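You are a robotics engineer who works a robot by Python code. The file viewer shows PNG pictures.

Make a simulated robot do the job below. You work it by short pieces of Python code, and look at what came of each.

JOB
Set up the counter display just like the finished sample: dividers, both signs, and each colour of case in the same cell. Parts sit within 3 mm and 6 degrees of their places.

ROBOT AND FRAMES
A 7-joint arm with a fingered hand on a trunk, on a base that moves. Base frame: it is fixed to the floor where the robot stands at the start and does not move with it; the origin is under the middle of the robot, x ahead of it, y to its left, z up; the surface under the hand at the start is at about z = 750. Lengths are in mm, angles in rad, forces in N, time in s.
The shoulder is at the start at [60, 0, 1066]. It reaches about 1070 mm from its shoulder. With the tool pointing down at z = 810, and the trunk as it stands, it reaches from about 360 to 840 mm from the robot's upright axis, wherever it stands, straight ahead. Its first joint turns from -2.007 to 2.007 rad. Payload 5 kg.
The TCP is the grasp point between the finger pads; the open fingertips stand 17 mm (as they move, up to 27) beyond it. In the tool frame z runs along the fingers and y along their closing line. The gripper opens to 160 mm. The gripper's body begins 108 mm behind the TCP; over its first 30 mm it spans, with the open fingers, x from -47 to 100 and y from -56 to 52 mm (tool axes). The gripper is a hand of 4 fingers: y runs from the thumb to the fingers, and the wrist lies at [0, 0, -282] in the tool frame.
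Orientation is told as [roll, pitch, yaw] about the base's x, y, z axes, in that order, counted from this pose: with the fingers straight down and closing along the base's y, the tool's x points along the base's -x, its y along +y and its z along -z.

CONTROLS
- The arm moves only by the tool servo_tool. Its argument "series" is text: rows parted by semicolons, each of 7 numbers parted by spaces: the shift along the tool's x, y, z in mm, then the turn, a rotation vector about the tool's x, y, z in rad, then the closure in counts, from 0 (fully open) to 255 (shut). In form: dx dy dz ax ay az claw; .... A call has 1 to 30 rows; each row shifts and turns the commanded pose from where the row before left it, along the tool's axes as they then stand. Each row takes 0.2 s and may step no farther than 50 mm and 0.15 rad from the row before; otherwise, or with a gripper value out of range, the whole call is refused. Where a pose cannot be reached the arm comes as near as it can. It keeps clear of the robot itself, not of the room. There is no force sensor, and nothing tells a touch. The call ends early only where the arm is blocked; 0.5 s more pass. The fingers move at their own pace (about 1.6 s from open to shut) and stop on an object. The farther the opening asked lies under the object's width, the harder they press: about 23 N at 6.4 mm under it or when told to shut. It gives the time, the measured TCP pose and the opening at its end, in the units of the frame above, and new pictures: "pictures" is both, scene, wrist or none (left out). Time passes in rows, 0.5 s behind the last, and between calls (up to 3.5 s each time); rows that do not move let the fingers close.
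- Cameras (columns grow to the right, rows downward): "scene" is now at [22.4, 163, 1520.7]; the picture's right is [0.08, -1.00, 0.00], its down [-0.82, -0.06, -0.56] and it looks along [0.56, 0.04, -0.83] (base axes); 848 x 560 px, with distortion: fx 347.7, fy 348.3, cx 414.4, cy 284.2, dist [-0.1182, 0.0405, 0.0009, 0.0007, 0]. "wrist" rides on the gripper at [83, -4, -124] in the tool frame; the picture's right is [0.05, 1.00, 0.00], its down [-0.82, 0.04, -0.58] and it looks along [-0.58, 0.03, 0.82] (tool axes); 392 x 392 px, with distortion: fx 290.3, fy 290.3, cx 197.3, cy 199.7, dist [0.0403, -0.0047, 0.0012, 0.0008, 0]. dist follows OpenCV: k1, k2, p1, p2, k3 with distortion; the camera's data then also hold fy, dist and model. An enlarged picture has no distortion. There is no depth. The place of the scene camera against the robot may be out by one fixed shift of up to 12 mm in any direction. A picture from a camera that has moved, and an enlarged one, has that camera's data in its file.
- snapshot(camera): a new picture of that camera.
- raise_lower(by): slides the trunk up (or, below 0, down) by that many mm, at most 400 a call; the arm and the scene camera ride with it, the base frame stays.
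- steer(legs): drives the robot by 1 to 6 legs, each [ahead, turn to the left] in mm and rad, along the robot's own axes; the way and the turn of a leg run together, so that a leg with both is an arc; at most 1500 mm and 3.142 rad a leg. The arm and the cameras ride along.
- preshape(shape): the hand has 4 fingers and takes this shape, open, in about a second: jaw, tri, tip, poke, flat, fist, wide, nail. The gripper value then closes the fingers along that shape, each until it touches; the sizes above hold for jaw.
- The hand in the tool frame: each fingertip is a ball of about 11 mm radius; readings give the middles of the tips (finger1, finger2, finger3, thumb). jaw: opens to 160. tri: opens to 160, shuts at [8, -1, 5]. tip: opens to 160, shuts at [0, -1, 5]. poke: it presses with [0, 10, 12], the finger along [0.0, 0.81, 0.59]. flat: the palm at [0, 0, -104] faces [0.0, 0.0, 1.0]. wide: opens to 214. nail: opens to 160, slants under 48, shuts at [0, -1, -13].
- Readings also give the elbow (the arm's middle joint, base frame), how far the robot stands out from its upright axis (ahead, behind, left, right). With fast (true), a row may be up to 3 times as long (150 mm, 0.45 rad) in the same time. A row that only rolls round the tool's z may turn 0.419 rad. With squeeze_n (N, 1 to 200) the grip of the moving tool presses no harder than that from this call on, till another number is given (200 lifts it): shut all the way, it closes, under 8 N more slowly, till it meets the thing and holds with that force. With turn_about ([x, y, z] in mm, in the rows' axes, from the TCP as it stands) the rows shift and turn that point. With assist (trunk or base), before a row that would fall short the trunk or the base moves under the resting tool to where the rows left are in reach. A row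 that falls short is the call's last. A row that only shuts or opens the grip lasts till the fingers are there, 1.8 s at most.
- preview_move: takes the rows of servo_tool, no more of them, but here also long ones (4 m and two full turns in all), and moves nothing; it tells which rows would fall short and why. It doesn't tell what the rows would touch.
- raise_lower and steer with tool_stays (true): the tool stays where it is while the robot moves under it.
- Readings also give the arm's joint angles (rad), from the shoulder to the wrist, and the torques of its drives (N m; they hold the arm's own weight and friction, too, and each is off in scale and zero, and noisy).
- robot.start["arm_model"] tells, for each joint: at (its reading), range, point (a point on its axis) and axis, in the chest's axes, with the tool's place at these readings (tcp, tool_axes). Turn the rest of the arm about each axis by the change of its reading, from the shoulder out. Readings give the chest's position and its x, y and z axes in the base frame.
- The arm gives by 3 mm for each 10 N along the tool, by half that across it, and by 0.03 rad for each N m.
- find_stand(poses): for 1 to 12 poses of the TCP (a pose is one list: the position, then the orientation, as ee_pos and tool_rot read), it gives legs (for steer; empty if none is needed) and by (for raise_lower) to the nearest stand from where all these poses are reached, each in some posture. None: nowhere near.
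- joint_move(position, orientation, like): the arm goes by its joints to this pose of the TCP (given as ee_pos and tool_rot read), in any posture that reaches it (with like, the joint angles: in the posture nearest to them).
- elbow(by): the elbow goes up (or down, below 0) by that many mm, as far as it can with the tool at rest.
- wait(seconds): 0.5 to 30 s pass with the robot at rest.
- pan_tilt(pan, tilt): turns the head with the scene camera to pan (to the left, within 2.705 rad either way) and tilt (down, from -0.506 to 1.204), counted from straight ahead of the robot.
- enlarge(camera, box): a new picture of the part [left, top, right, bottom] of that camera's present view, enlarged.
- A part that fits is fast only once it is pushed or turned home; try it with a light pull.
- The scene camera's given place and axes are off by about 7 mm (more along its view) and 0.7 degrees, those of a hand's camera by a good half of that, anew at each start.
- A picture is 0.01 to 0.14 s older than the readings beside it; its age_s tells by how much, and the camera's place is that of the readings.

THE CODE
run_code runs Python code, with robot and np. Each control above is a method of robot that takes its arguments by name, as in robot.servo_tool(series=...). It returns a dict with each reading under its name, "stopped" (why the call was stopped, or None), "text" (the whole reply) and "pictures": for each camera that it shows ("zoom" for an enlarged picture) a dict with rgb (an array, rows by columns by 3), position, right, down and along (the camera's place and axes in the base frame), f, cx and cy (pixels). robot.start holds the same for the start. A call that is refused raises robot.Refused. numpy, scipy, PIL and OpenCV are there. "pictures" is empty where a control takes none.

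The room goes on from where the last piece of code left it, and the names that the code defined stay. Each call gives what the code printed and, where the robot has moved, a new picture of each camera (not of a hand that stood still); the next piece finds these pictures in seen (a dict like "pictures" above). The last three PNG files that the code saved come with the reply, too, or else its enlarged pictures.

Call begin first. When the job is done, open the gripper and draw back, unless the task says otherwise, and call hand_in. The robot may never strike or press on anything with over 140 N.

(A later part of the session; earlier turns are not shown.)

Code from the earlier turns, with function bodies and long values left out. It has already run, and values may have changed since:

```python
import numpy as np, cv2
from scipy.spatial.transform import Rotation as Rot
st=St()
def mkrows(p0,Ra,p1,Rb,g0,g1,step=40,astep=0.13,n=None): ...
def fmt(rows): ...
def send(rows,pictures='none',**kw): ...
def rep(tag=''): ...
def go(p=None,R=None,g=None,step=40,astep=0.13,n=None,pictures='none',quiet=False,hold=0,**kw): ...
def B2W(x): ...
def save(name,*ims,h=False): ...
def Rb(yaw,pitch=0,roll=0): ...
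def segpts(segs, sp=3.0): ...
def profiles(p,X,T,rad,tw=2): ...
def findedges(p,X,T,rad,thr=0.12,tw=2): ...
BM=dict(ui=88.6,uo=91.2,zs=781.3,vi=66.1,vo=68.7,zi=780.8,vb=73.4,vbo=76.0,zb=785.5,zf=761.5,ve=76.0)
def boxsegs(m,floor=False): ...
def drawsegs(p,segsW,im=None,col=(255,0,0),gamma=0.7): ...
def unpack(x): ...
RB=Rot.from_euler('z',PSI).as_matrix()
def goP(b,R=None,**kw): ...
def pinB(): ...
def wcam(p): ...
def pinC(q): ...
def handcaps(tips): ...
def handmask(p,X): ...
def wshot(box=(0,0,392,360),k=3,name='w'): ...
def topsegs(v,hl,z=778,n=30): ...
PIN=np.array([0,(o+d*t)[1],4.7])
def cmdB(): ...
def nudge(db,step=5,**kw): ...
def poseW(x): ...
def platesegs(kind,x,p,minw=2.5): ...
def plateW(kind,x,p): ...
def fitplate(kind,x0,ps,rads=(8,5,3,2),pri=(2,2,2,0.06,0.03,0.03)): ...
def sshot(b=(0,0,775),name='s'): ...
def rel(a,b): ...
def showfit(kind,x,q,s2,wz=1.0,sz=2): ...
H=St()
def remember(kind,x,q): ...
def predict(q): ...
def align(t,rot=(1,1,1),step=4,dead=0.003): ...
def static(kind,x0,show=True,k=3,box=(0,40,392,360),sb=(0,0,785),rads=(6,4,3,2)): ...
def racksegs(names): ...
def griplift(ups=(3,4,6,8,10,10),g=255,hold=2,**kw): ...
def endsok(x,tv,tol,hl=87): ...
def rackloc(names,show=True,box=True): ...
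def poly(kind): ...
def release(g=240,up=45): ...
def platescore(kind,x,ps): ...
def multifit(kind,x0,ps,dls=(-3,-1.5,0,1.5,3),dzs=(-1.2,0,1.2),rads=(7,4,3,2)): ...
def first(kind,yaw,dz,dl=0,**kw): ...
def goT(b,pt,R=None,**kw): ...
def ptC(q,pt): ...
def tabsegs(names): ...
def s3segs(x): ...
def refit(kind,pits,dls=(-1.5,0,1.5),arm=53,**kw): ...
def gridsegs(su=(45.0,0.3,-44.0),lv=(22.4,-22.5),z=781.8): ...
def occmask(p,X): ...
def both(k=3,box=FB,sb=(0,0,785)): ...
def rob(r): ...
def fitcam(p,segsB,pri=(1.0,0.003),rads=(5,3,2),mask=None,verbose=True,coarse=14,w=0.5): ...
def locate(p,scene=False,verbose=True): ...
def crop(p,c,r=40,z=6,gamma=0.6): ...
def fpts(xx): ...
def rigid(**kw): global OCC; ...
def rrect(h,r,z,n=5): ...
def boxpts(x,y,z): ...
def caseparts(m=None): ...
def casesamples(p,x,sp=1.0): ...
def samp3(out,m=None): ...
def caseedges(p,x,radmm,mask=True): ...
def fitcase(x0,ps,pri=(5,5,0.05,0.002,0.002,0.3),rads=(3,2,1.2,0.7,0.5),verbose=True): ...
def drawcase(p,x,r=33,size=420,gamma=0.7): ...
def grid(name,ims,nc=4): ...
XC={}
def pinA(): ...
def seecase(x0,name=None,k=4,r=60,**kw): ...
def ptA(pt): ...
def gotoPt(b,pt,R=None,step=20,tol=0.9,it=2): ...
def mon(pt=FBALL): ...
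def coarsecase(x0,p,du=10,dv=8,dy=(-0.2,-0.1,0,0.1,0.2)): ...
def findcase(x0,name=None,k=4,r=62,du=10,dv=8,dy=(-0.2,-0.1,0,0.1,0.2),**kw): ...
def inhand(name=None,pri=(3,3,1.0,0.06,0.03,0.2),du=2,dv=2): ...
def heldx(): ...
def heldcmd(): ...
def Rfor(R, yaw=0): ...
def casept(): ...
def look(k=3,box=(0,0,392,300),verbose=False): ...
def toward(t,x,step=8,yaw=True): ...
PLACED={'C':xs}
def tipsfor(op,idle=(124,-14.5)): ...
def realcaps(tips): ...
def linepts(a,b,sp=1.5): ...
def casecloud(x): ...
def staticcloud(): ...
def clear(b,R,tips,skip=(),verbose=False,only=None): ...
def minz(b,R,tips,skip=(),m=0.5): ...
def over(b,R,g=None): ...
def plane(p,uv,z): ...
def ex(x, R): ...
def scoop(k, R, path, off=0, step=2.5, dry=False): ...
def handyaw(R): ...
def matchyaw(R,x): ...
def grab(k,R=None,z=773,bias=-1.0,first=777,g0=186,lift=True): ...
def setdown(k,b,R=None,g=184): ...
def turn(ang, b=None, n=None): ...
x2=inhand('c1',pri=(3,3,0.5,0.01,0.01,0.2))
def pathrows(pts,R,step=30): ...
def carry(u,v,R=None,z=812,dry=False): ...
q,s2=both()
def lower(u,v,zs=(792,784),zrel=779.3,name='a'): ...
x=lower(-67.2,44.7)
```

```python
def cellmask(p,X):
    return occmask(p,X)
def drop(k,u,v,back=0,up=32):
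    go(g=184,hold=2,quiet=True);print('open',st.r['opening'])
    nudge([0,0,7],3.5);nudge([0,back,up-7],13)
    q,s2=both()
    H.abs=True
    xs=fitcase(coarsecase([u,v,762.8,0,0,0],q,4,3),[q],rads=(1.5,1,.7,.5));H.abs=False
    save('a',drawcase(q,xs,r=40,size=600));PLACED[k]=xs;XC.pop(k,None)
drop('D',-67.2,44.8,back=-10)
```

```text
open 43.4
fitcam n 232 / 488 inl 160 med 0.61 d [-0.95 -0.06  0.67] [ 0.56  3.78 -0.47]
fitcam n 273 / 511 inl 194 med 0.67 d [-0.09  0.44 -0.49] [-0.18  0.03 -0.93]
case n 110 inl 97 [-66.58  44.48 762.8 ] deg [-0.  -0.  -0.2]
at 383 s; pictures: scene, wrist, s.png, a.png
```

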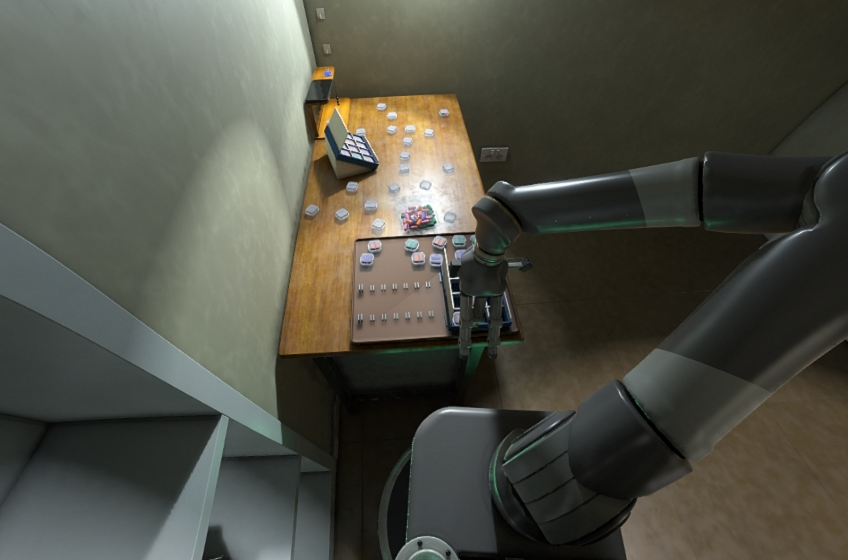

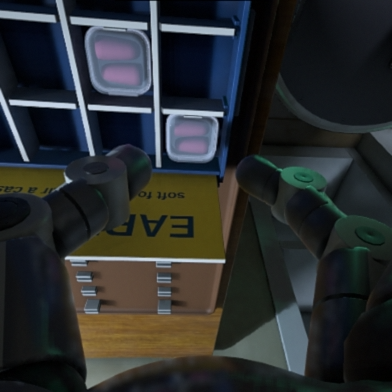

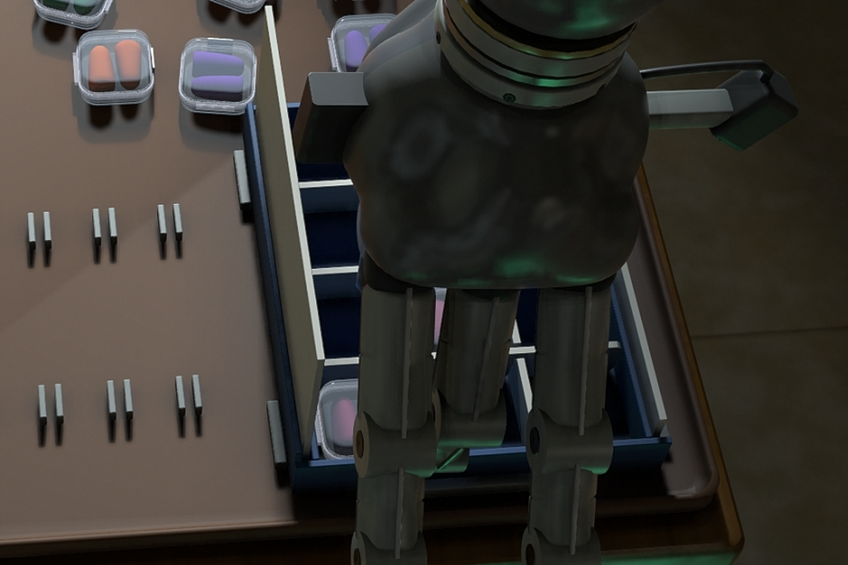

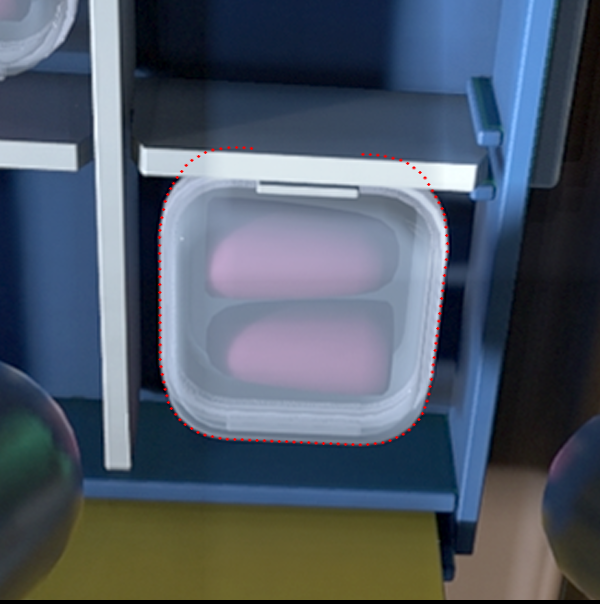

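```python
RE=Rb(np.pi/2-np.radians(22.5),0,0.03)
H.aerr=np.array([1.,2.5,-2])
over([175,148,812],RE,g=180)
for k in 'EFH': XC[k]=findcase(XC[k],'c'+k if k in 'E' else None,du=3,dv=3)
print(st.r['joint angles'],st.r['opening'])
RE=matchyaw(RE,XC['E']);e=ex(None,RE)
for s in (0,3,6,9,12):
    b=np.r_[XC['E'][:2],773.3]+s*e;print(s,end=' ');clear(b,RE,tipsfor(42),skip=('E',),verbose=True)
```

```text
case n 129 inl 95 [177.17 147.85 758.99] deg [  0.    0.  157.6]
case n 121 inl 88 [129.02 132.59 758.98] deg [-0.   0.  -1.5]
case n 97 inl 71 [181.37  68.95 758.99] deg [  0.  -0. -32.]
[0.239, 1.075, 1.019, 1.435, -1.321, 1.396, -2.365] 45.2
0 {'rim': (np.float64(-2.6), 'th'), 'F': (np.float64(2.2), 'f')}
3 {'rim': (np.float64(-0.6), 'th'), 'F': (np.float64(2.2), 'f')}
6 {'rim': (np.float64(1.8), 'th'), 'F': (np.float64(2.7), 'f')}
9 {'rim': (np.float64(4.2), 'th'), 'F': (np.float64(3.3), 'f')}
12 {'rim': (np.float64(6.6), 'th'), 'F': (np.float64(4.3), 'f')}
at 387 s; pictures: scene, wrist, cE.png
```

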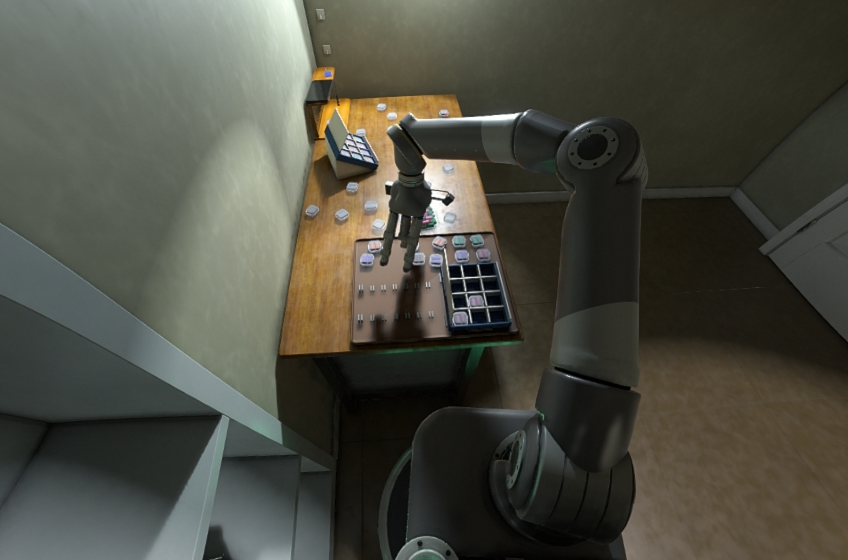

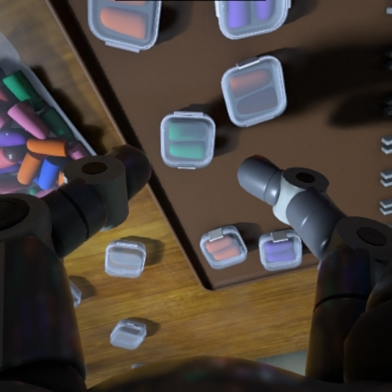

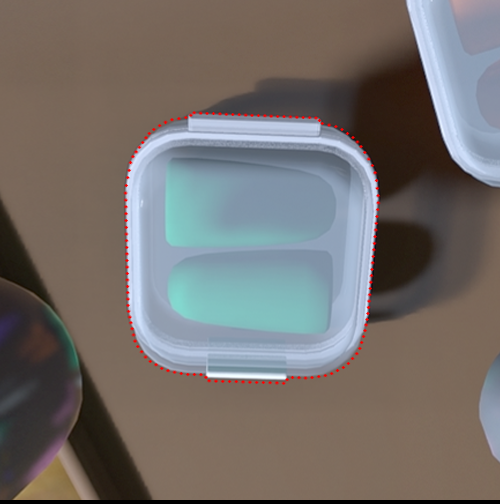

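```python
def scoop(k,R,path,off=0,step=2.5,dry=False,tip=1):
    x=XC[k];e=ex(x,R)*(1 if tip==1 else -1);n=np.array([-e[1],e[0],0]);tips=np.array(st.r['fingertips']);fb=tips[tip]
    pts=[np.array([x[0],x[1],0])+s*e+off*n+[0,0,z] for s,z in path]
    for P_ in pts:
        print(P_.round(1),end=' ');clear(P_+RB.T@R@(PIN-fb),R,tips,skip=(k,),verbose=True)
    if dry: return
    gotoPt(pts[0]+[0,0,9],fb,R,step=12,it=1,tol=1.5)
    a=gotoPt(pts[0],fb,step=3,it=1,tol=1.0)
    for P0,P1 in zip(pts,pts[1:]):
        nudge(P1-P0,step);mon(fb)
    x0=x.copy();x0[:2]+=(path[-1][0]-(26 if tip==1 else 27.5))*e[:2]
    XC[k]=findcase(x0,'c0',du=9,dv=9,dy=(-.3,-.2,-.1,0,.1,.2,.3))
scoop('E',RE,[(32,779),(27,777),(17,775.5)],tip=3)
grab('E',bias=0,z=773.0)
```

```text
[206.8 135.6 779. ] {'rim': (np.float64(2.5), 'th'), 'F': (np.float64(4.1), 'f')}
[202.1 137.6 777. ] {'rim': (np.float64(4.4), 'th'), 'F': (np.float64(5.1), 'f')}
[192.9 141.4 775.5] {'rim': (np.float64(11.4), 'th'), 'F': (np.float64(8.5), 'f')}
at [207.6 133.8 786. ] aerr [ 0.7 -0.1 -1.8]
at [207.5 135.5 780.3] aerr [ 1.5  1.4 -0.9]
cmd [201.4 136.1 779.1] act [202.4 136.  778.1] [0.91, -26.28, 12.03, -5.67] [-0.4, 33.8, 6.7] 45.2
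cmd [192.1 139.9 777.6] act [193.4 141.1 775. ] [1.28, -25.68, 11.66, -5.17] [-0.4, 33.8, 6.7] 45.2
case n 98 inl 76 [165.61 153.23 758.98] deg [  0.    0.  156.6]
clear {'rim': (np.float64(7.0), 'th'), 'F': (np.float64(5.5), 'f')}
case [167.  155.1] 156.7 inl 84 d [ 1.8  1.5 -3.9] [-25.33, 11.58, -5.12]
case [165.2 152.9] 156.6 inl 80 d [-0.5 -0.  -0.4] [-25.08, 10.77, -4.73]
open 31.0 [[30.0, 119.1, -9.7], [0.0, 26.1, 6.1], [-30.2, 121.2, -11.9], [0.3, -29.7, 3.8]]
case n 74 inl 47 [166.01 152.81 758.96] deg [  0.1   0.  156.7]
pinch rel [-0.1  0.  13.7]
 t 397.0 pos [641.1 231.9 802.3] rpy [0.029, 0.001, 1.285] open 31.5 err [ 0.92 -0.39 -4.31] aerr [-1. -1. -7.]
[[30.0, 118.1, -10.0], [0.0, 26.1, 6.1], [-30.2, 121.2, -11.9], [0.3, -29.7, 3.8]]
case n 87 inl 62 [166.43 154.46 785.06] deg [  0.3  -0.1 156.2]
pred [166.2 153.7 786. ] [ -0.   -0.1 156.8]
slip [ 0.2  0.8 -1. ] -0.5
at 397 s; pictures: scene, wrist, c0.png, c1.png
```

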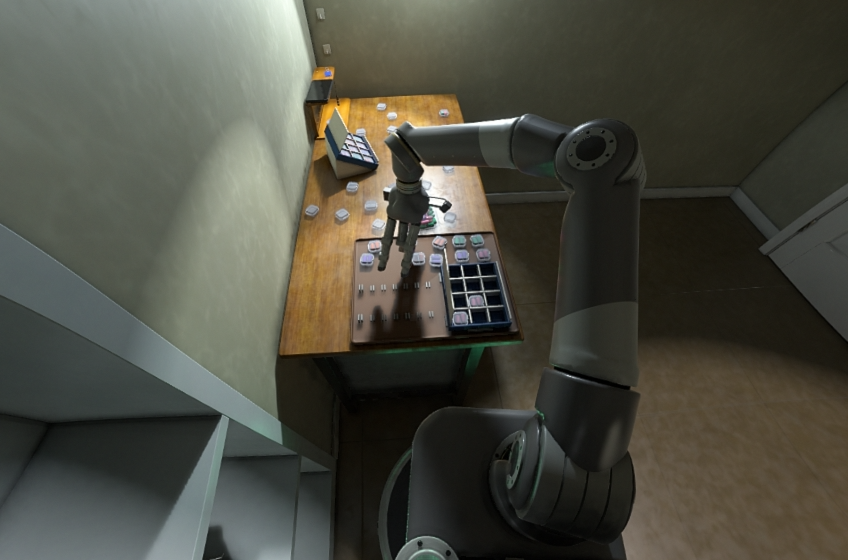

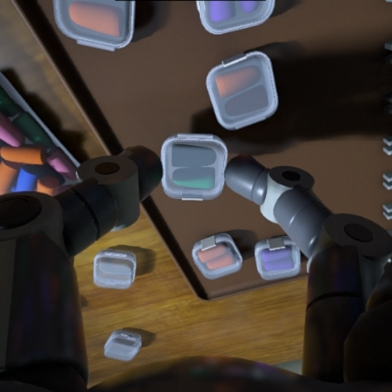

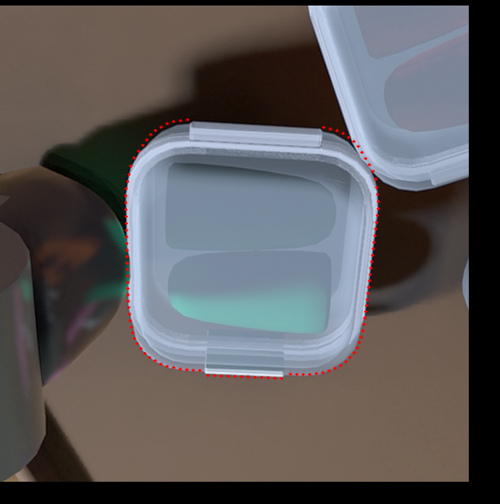

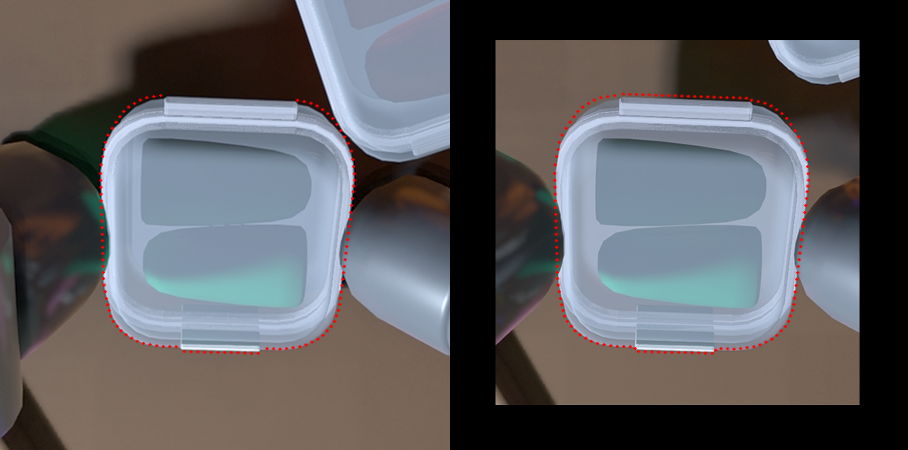

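```python
nudge([0,0,12],8)
turn(-heldcmd()[5],[125,200,818])
carry(-67.2,-0.3,z=806)
x=lower(-67.2,-0.3)
```

```text
every row is in reach
fingertips at the last pose, as now bent (base frame): [[708.0, 318.0, 834.0], [620.0, 278.0, 816.0], [717.0, 259.0, 836.0], [566.0, 272.0, 816.0]]
 t 402.6 pos [595.9 275.2 819.6] rpy [0.032, 0.002, -1.455] open 31.5 err [ 3.22  1.86 -3.09] aerr [ 2. -2. -6.]
[0.098, 0.878, 0.838, 1.625, -1.089, 1.134, 0.585] [4.189, -3.665]
every row is in reach
fingertips at the last pose, as now bent (base frame): [[542.0, 96.0, 807.0], [454.0, 56
[0.763, 0.457, 1.002, 2.365, -0.89, 0.707, 0.487] [5.061, -3.665]
held [-65.4   5.  805.4] [-0.1  0.1 -0.1] raw [-64.1   4.8 806.1] J [-12.24, 5.19, -5.89]
held [-68.6  -1.8 791.6] [ 0.1  0.  -0.1] raw [-67.7  -2.8 791.1] J [-12.3, 4.54, -5.27]
held [-68.5  -1.2 783.9] [ 0.  -0.1  0. ] raw [-67.7  -2.2 783.7] J [-13.59, 4.44, -4.81]
held [-67.4  -0.2 783.7] [-0.  -0.1  0. ] raw [-67.8  -1.1 783.6] J [-12.62, 4.74, -5.21]
held [-66.8  -0.5 778.9] [ 0.1  0.  -0.1] raw [-66.2  -2.3 778.6] J [-13.63, 5.09, -4.93]
case n 81 inl 49 [-66.58  -1.07 778.59] deg [ 0.4 -0.2 -0.3]
at 410 s; pictures: scene, wrist, a.png
```

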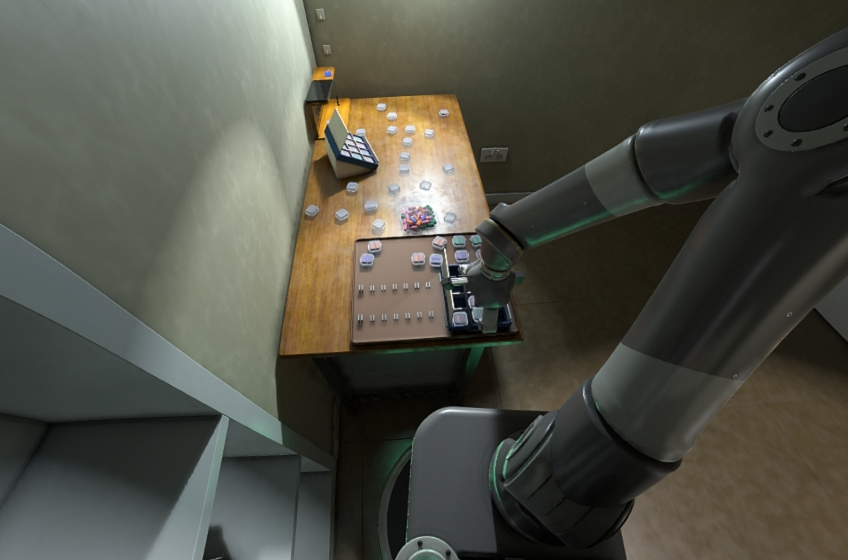

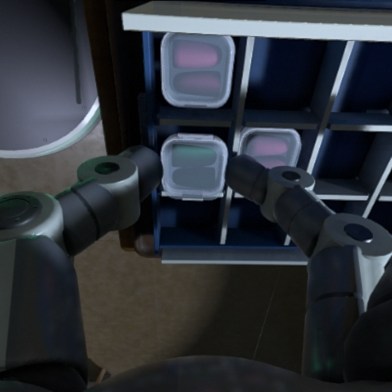

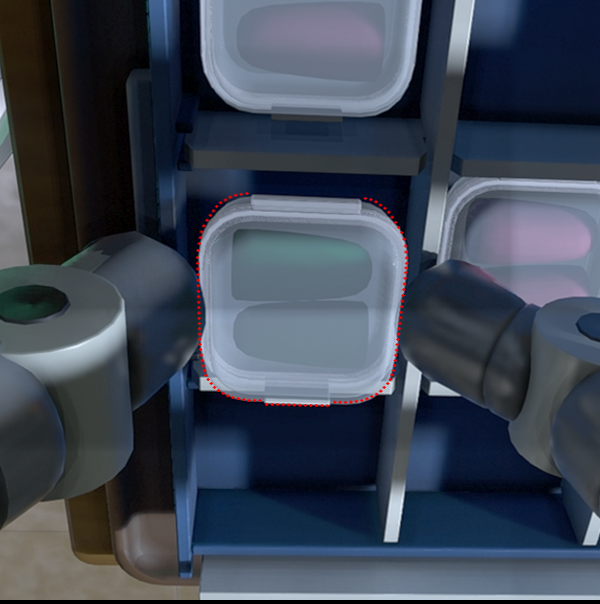

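```python
nudge([0,0.3,0.8]);drop('E',-67.2,-0.3)
RF=Rb(-np.pi/2-0.025,0.1,0.03)
H.aerr=np.array([1.5,2.,-2])
over([129,133,812],RF,g=186)
for k in 'FGH': XC[k]=findcase(XC[k],'c'+k if k in 'F' else None,du=3,dv=3)
clear(np.r_[XC['F'][:2],773.3],RF,tipsfor(42,(118.5,-9.5)),skip=('F',),verbose=True)
```

```text
open 43.3
fitcam n 317 / 437 inl 250 med 0.51 d [-0.83 -1.15 -1.09] [-4.54 -4.42 -5.51]
fitcam n 340 / 511 inl 238 med 0.62 d [-0.2   0.54 -0.51] [-0.24 -0.01 -1.11]
case n 133 inl 106 [-66.09   0.57 762.81] deg [-0.  -0.  -0.6]
case n 135 inl 118 [129.19 131.67 758.98] deg [ 0.   0.  -0.5]
case n 132 inl 116 [120.17  84.66 758.99] deg [ 0.  -0.  80.5]
case n 98 inl 87 [182.33  67.97 758.99] deg [  0.   -0.  -31.8]
{'bag': (np.float64(1.5), 'i3')}
at 417 s; pictures: scene, wrist, s.png, a.png, cF.png
```

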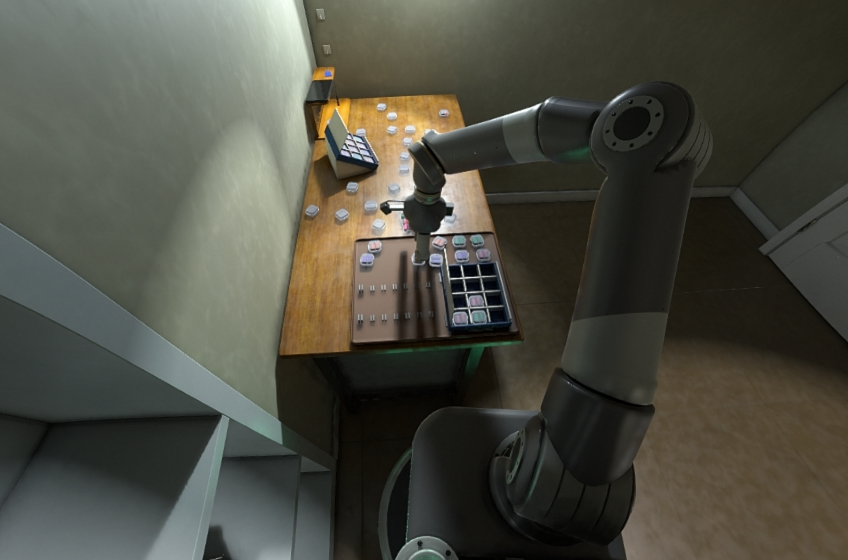

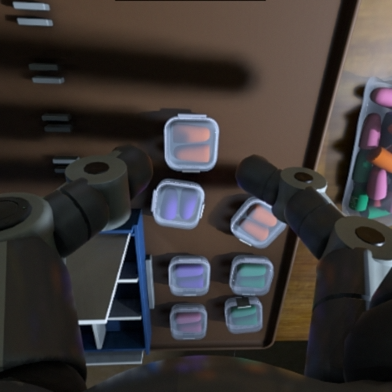

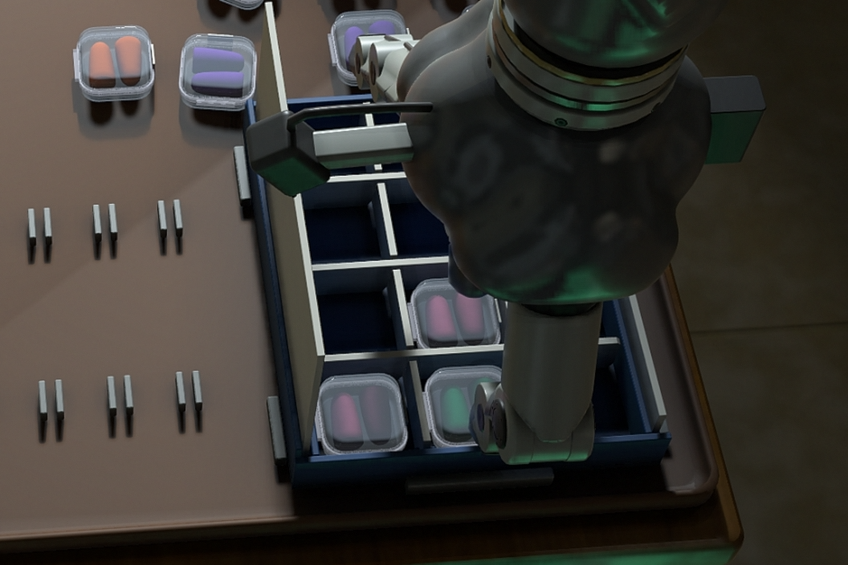

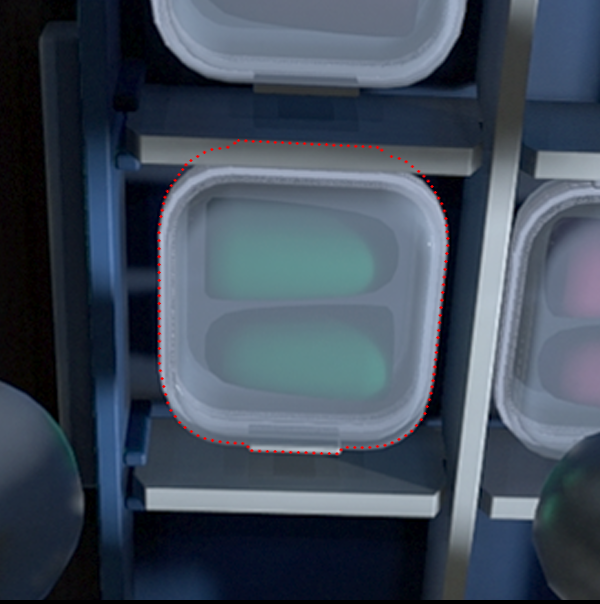

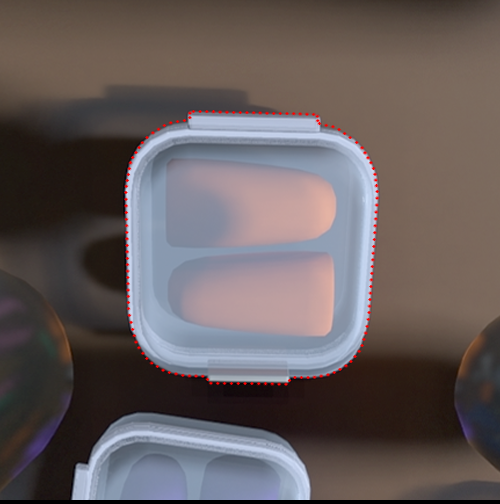

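```python
RF=matchyaw(RF,XC['F'])
scoop('F',RF,[(31,777.5),(26,776.5),(12,775.5)])
grab('F',bias=0,z=773.0)
```

```text
[160.2 131.4 777.5] {'bag': (np.float64(6.1), 'i3')}
[155.2 131.4 776.5] {'bag': (np.float64(7.5), 'i3')}
[141.2 131.6 775.5] {'tabs': (np.float64(11.0), 'th')}
at [161.1 131.8 786.8] aerr [ 2.4  2.4 -1.7]
at [159.9 131.5 778. ] aerr [ 1.2 -0.2 -2.4]
cmd [153.6 131.7 779.4] act [155.  132.8 778.5] [1.31, -23.4, 9.45, -6.27] [0.5, 32.8, 6.9] 43.4
cmd [139.6 131.9 778.4] act [141.  132.9 777.3] [1.77, -22.28, 9.42, -5.58] [0.5, 32.8, 6.9] 43.4
case n 116 inl 94 [115.04 132.68 758.98] deg [ 0.   0.  -1.7]
clear {'rim': (np.float64(11.7), 'i3'), 'bag': (np.float64(10.2), 'i3')}
case [114.3 133.9] -2.4 inl 123 d [ 1.9 -1.9 -6.3] [-22.31, 9.28, -6.05]
case [114.  133.6] -2.1 inl 110 d [ 0.4 -0.2 -0.9] [-19.97, 6.42, -5.42]
case [115.6 133.6] -2.0 inl 89 d [-0.4  0.2 -0.4] [-20.9, 6.86, -5.38]
open 32.5 [[30.9, 119.7, -9.9], [-0.7, 22.9, 5.7], [-29.9, 122.2, -12.7], [-0.1, -32.9, 4.1]]
case n 96 inl 87 [110.47 132.96 758.97] deg [ 0.1  0.  -2.8]
pinch rel [ 3.5  0.5 15.9]
 t 427.3 pos [593.2 203.1 801.4] rpy [0.035, 0.097, -1.47] open 31.8 err [ 0.98  0.03 -3.38] aerr [-2. -5. -2.]
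[[30.2, 117.3, -9.6], [0.6, 24.3, 5.6], [-30.7, 121.3, -10.4], [0.3, -30.9, 3.8]]
case n 101 inl 83 [112.67 129.64 782.52] deg [ 0.1 -0.5 -1.3]
pred [111.8 129.6 782.4] [ 0.  -0.5 -2.6]
slip [0.9 0.  0.2] 1.3
at 427 s; pictures: scene, wrist, c0.png, c1.png
```

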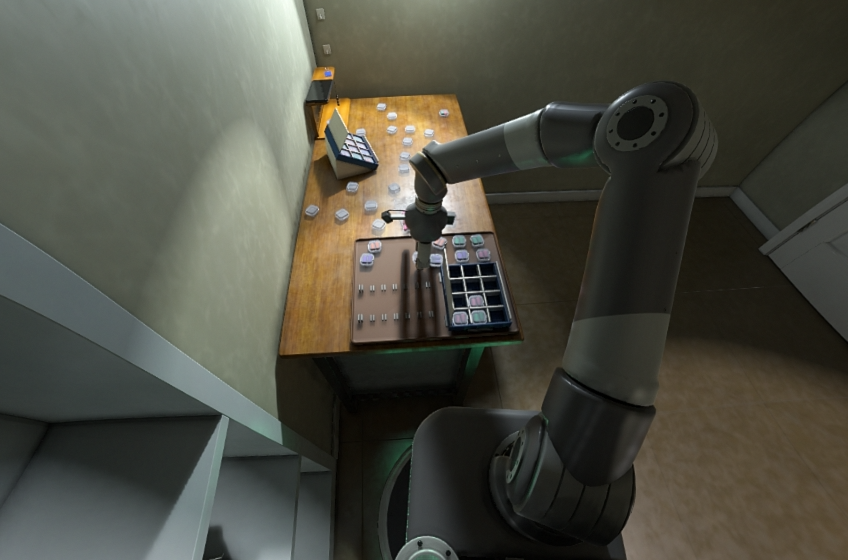

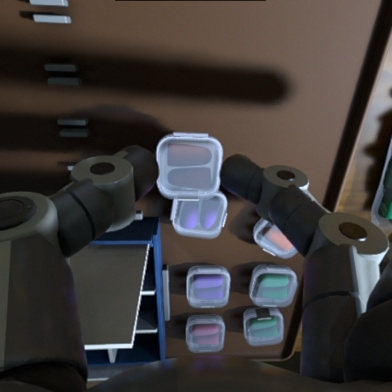

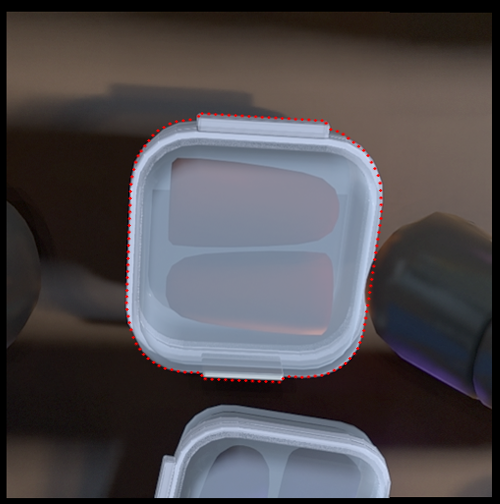

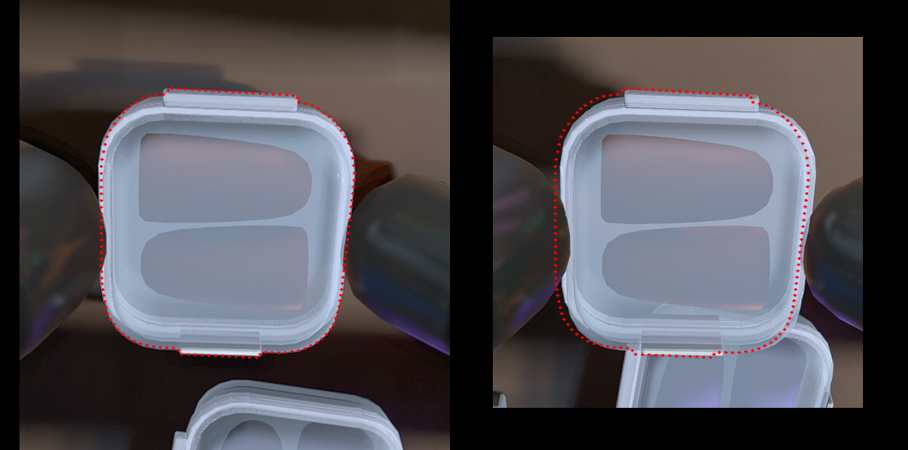

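```python
def rehold():
    x=inhand(pri=(3,3,0.3,0.005,0.005,0.2));d=x-predict(H.cp);remember(H.kind,x,H.cp);print('change',d[:3].round(2),np.degrees(d[5]).round(1));return H.cp
p1=rehold()
up=list(st.R.T@np.array([0,0,30.]));dn=[-a for a in up]
send([up+[0,0,0,230],dn+[0,0,0,230]]*2+[[0]*6+[230]]*3)
p2=rehold();print(st.r['fingertips'])
save('c1',p1['rgb'],p2['rgb'],h=450)
```

```text
case n 100 inl 83 [112.67 129.61 782.45] deg [ 0.  -0.5 -1.3]
pred [111.8 129.6 782.4] [ 0.  -0.5 -2.6]
change [ 0.92 -0.02  0.1 ] 1.3
case n 104 inl 89 [113.25 129.15 783.49] deg [ 0.1 -0.3 -1.4]
pred [113.2 129.1 783.5] [ 0.  -0.3 -1.4]
change [0.07 0.02 0.03] -0.0
[[30.2, 117.3, -9.6], [0.6, 24.3, 5.6], [-30.7, 121.3, -10.4], [0.3, -30.9, 3.8]]
at 429 s; pictures: scene, wrist, c1.png
```

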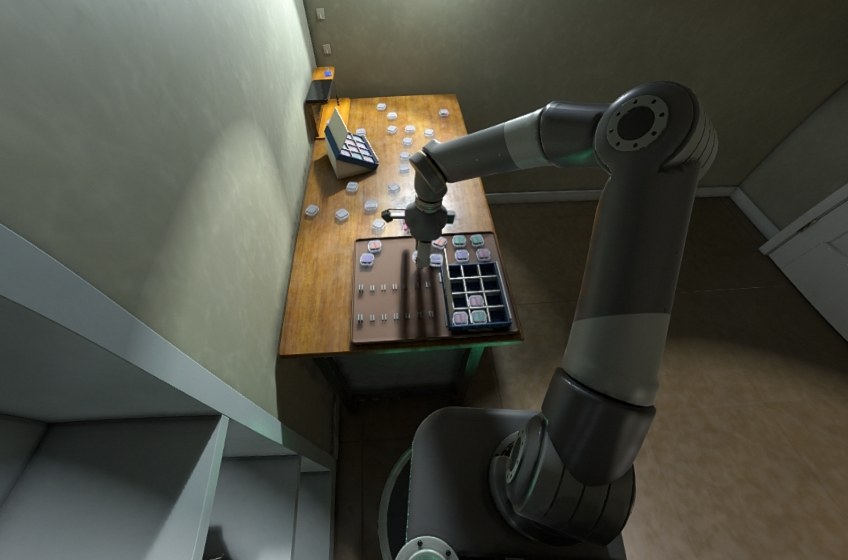

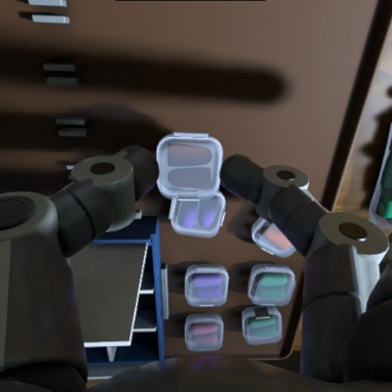

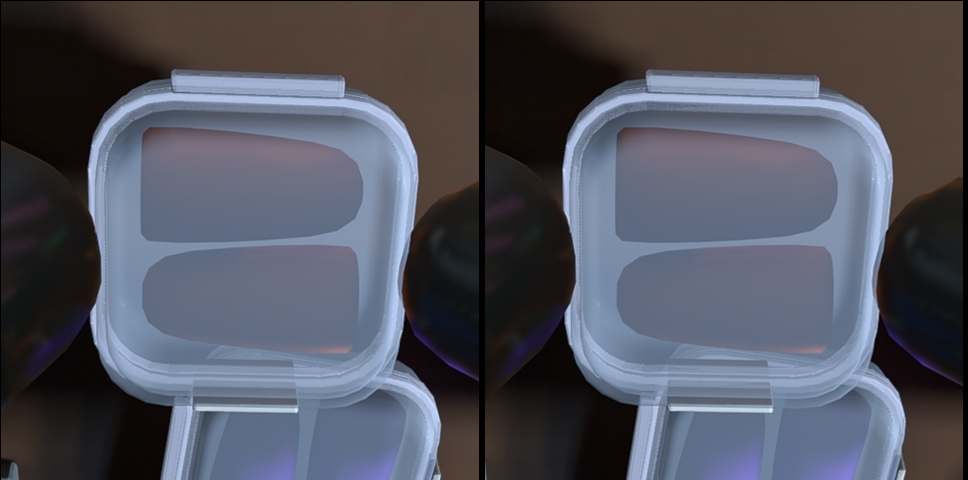

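```python
carry(67.3,32,z=806)
q,s2=both(sb=(30,20,785));x=predict(q);print(x[:3],np.degrees(x[3:]),predict(H.p)[:3])
save('a',drawcase(q,x,r=80,size=700))
```

```text
every row is in reach
fingertips at the last pose, as now bent (base frame): [[674.0, 144.0, 812.0], [584.0, 1
[0.597, 0.74, 0.937, 1.953, -0.948, 0.92, 0.351] [4.887, -3.491]
fitcam n 234 / 308 inl 177 med 0.47 d [-1.47  0.24  0.44] [-0.16 -1.15 -0.47]
fitcam n 483 / 511 inl 367 med 0.56 d [-0.12  0.3  -0.14] [-0.41  0.1  -0.44]
[ 65.98  31.62 802.59] [ 0.18  0.03 -0.51] [ 67.62  32.13 802.88]
at 432 s; pictures: scene, wrist, s.png, a.png
```

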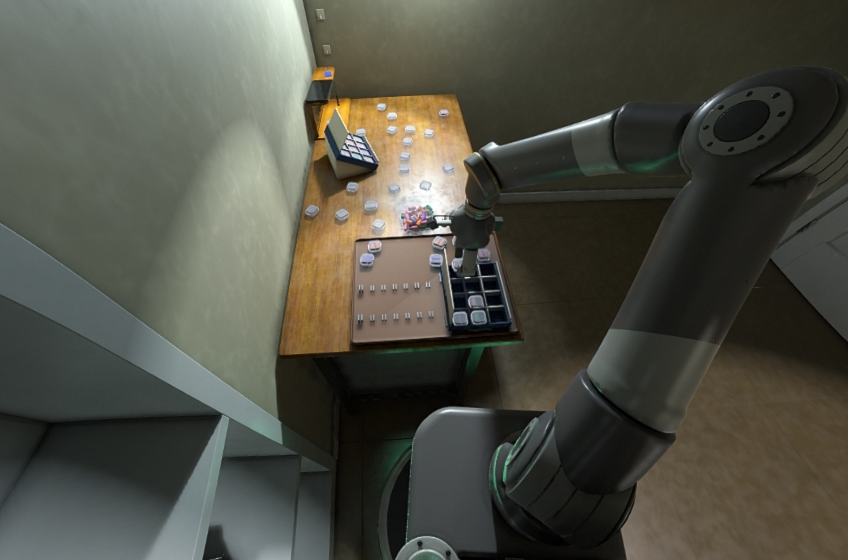

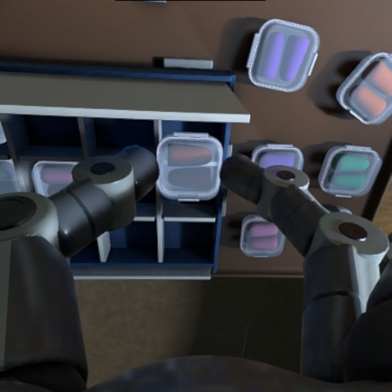

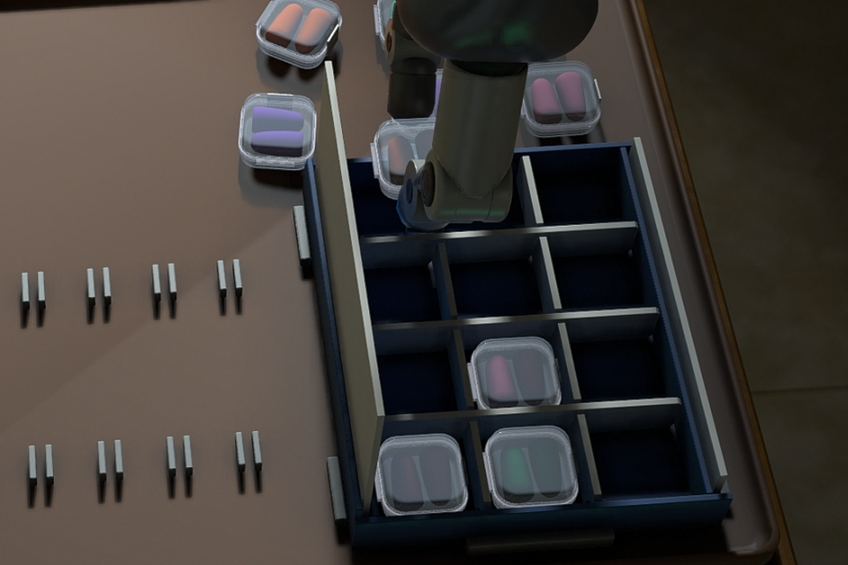

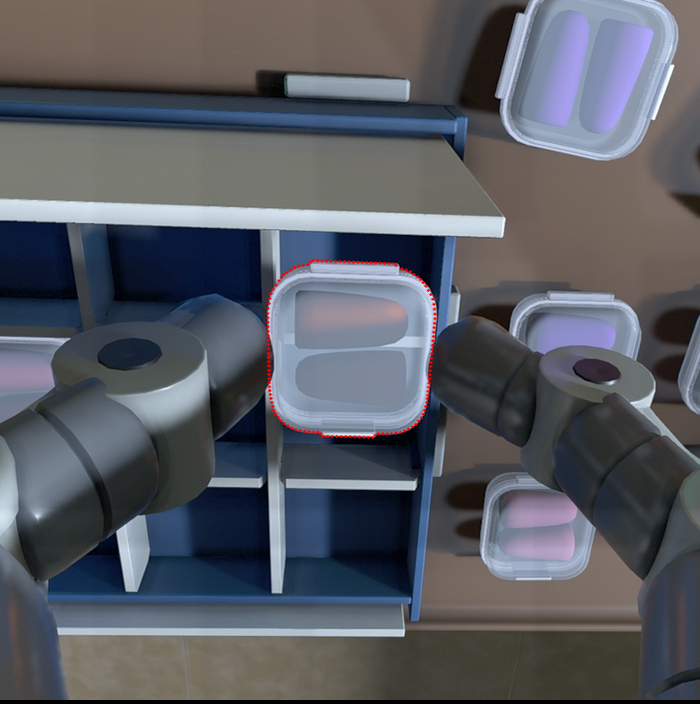

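```python
x=lower(67.3,44.5,zs=(792,784),zrel=778.5)
s=sshot((60,40,785));s2=locate(s,True);save('b',drawcase(s2,x,r=60,size=600))
```

```text
held [ 66.   31.6 802.6] [ 0.2  0.  -0.5] raw [ 67.6  32.1 802.9] J [-18.78, 8.32, -6.42]
held [ 66.7  45.2 791.9] [ 0.2 -0.1 -0.3] raw [ 67.1  45.6 791.4] J [-19.77, 7.85, -5.89]
held [ 68.2  43.8 784. ] [ 0.1 -0.1 -0.4] raw [ 69.3  43.8 782.1] J [-19.13, 9.0, -6.51]
held [ 67.3  45.1 778.2] [ 0.2 -0.1 -0.3] raw [ 68.2  43.7 777.8] J [-19.11, 8.43, -6.3]
case n 36 inl 25 [ 68.05  44.46 778.21] deg [ 0.2 -0.1 -6.1]
fitcam n 412 / 511 inl 357 med 0.36 d [-0.14  0.44 -1.22] [-0.32  0.11 -0.57]
at 435 s; pictures: scene, wrist, a.png, s.png, b.png
```

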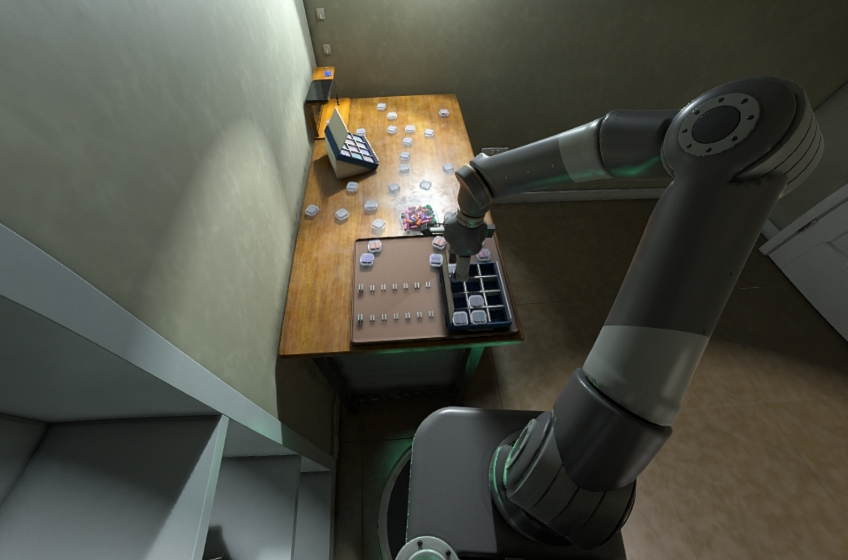

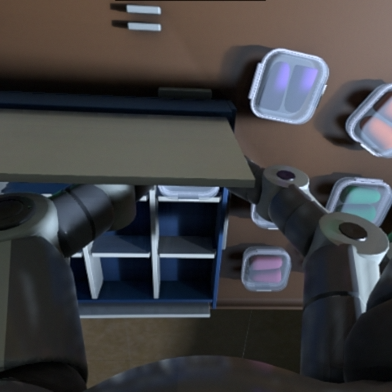

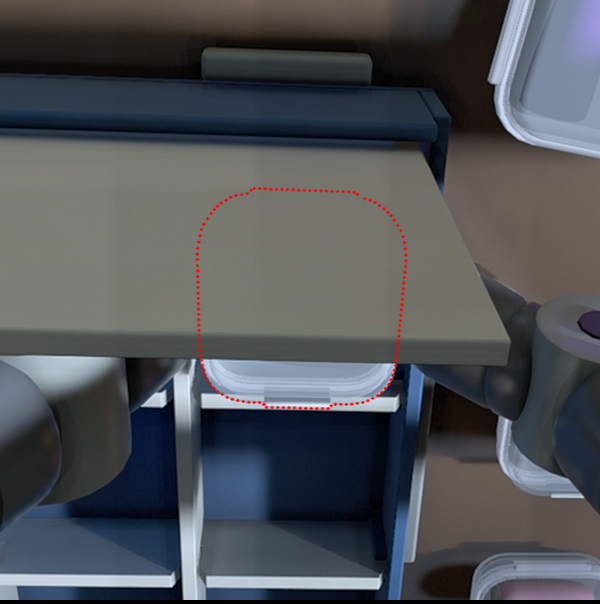

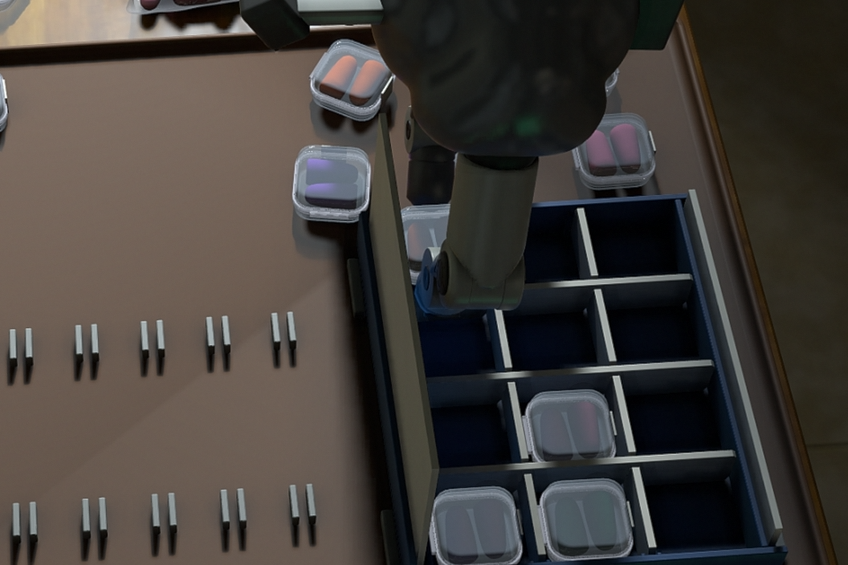

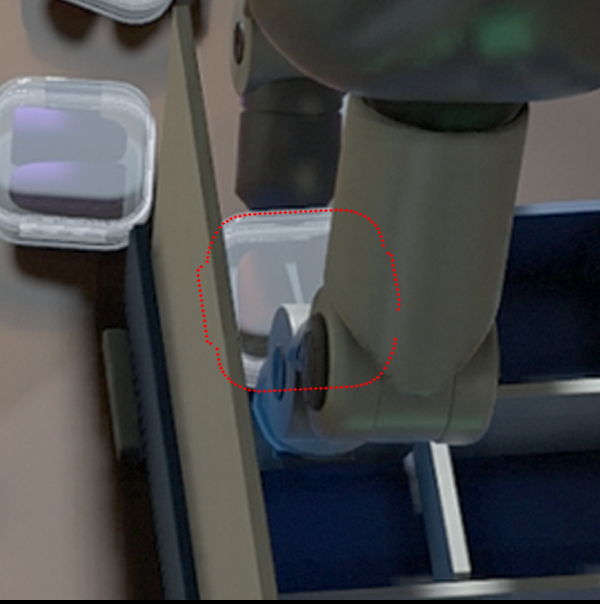

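```python
def drop(k,u,v,back=0,up=32):
    go(g=184,hold=2,quiet=True);print('open',st.r['opening'])
    nudge([0,0,7],3.5);nudge([0,min(0,back)*0.3,up-7],13)
    if back: nudge([0,back*0.7,0],20)
    q,s2=both(sb=(u/2,v/2,785))
    H.abs=True
    xs=fitcase(coarsecase([u,v,762.8,0,0,0],q,4,3),[q],rads=(1.5,1,.7,.5));H.abs=False
    save('a',drawcase(q,xs,r=40,size=600));PLACED[k]=xs;XC.pop(k,None)
drop('F',67.3,44.8,back=-40,up=40)
```

```text
open 43.5
fitcam n 300 / 436 inl 230 med 0.5 d [-2.05 -0.15 -1.24] [-1.98  1.54 -1.48]
fitcam n 484 / 511 inl 369 med 0.59 d [-0.14  0.4  -0.52] [-0.35  0.1  -0.38]
case n 151 inl 127 [ 66.73  45.33 762.8 ] deg [-0.  -0.  -1.3]
at 439 s; pictures: scene, wrist, s.png, a.png
```

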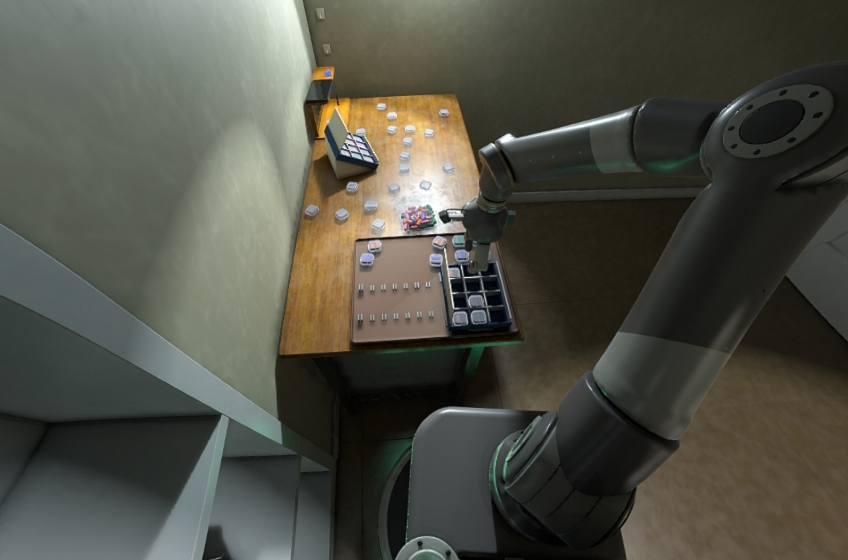

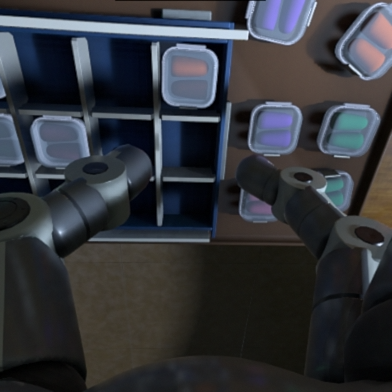

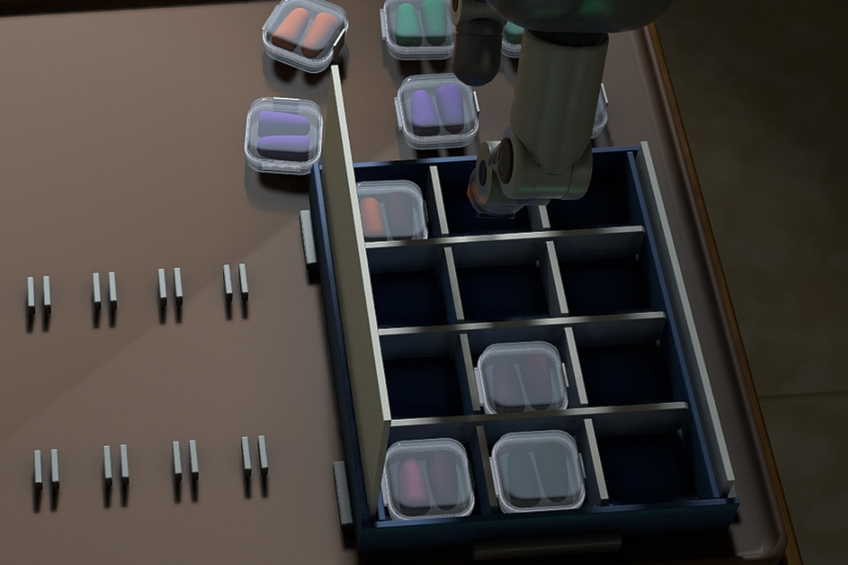

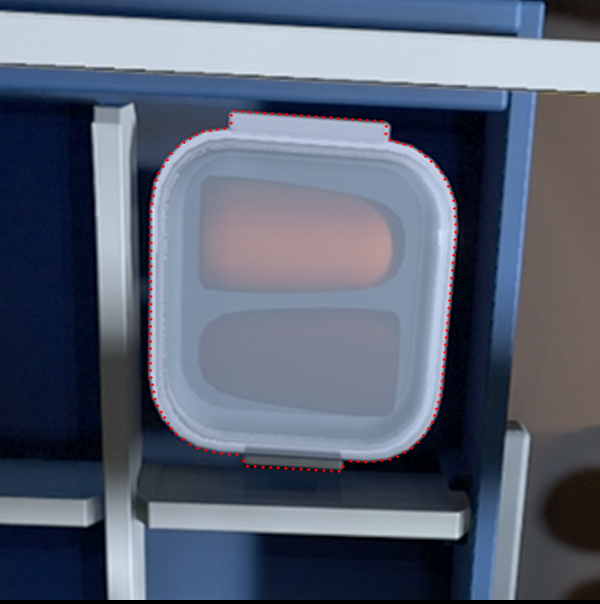

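```python
RA=Rb(-np.pi/2-0.13,0,0.03)
over([130,272,812],RA,g=186)
for k in 'AB': XC[k]=findcase(XC[k],'c'+k,du=3,dv=3)
RA=matchyaw(RA,XC['A']);tips=np.array(st.r['fingertips']);e=ex(None,RA);n=np.array([-e[1],e[0],0])
for off in (0,3):
  for s in (27,24,21,18,14,10):
    P_=np.r_[XC['A'][:2],0]+s*e+off*n;b=P_+RB.T@RA@(PIN-tips[1]);z=minz(b,RA,tips,skip=('A',),m=0);print(off,s,round(z-b[2],1),clear([b[0],b[1],z],RA,tips,skip=('A',)))
```

```text
case n 127 inl 99 [138.72 273.6  758.99] deg [ 0.  -0.  -7.4]
case n 46 inl 38 [184.04 252.34 759.  ] deg [ 0.  -0.   3.9]
0 27 784.2 ('B', (np.float64(0.3), 'f'))
0 24 781.7 ('B', (np.float64(0.1), 'f'))
0 21 779.2 ('B', (np.float64(0.3), 'f'))
0 18 776.2 ('B', (np.float64(0.1), 'f'))
0 14 772.2 ('B', (np.float64(-0.0), 'f'))
0 10 771.7 ('B', (np.float64(2.1), 'f'))
3 27 782.2 ('B', (np.float64(0.2), 'f'))
3 24 779.2 ('B', (np.float64(0.0), 'f'))
3 21 776.7 ('B', (np.float64(0.2), 'f'))
3 18 773.7 ('B', (np.float64(0.1), 'f'))
3 14 771.7 ('B', (np.float64(1.1), 'f'))
3 10 771.7 ('rim', (np.float64(2.0), 'th'))
at 443 s; pictures: scene, wrist, cA.png, cB.png
```

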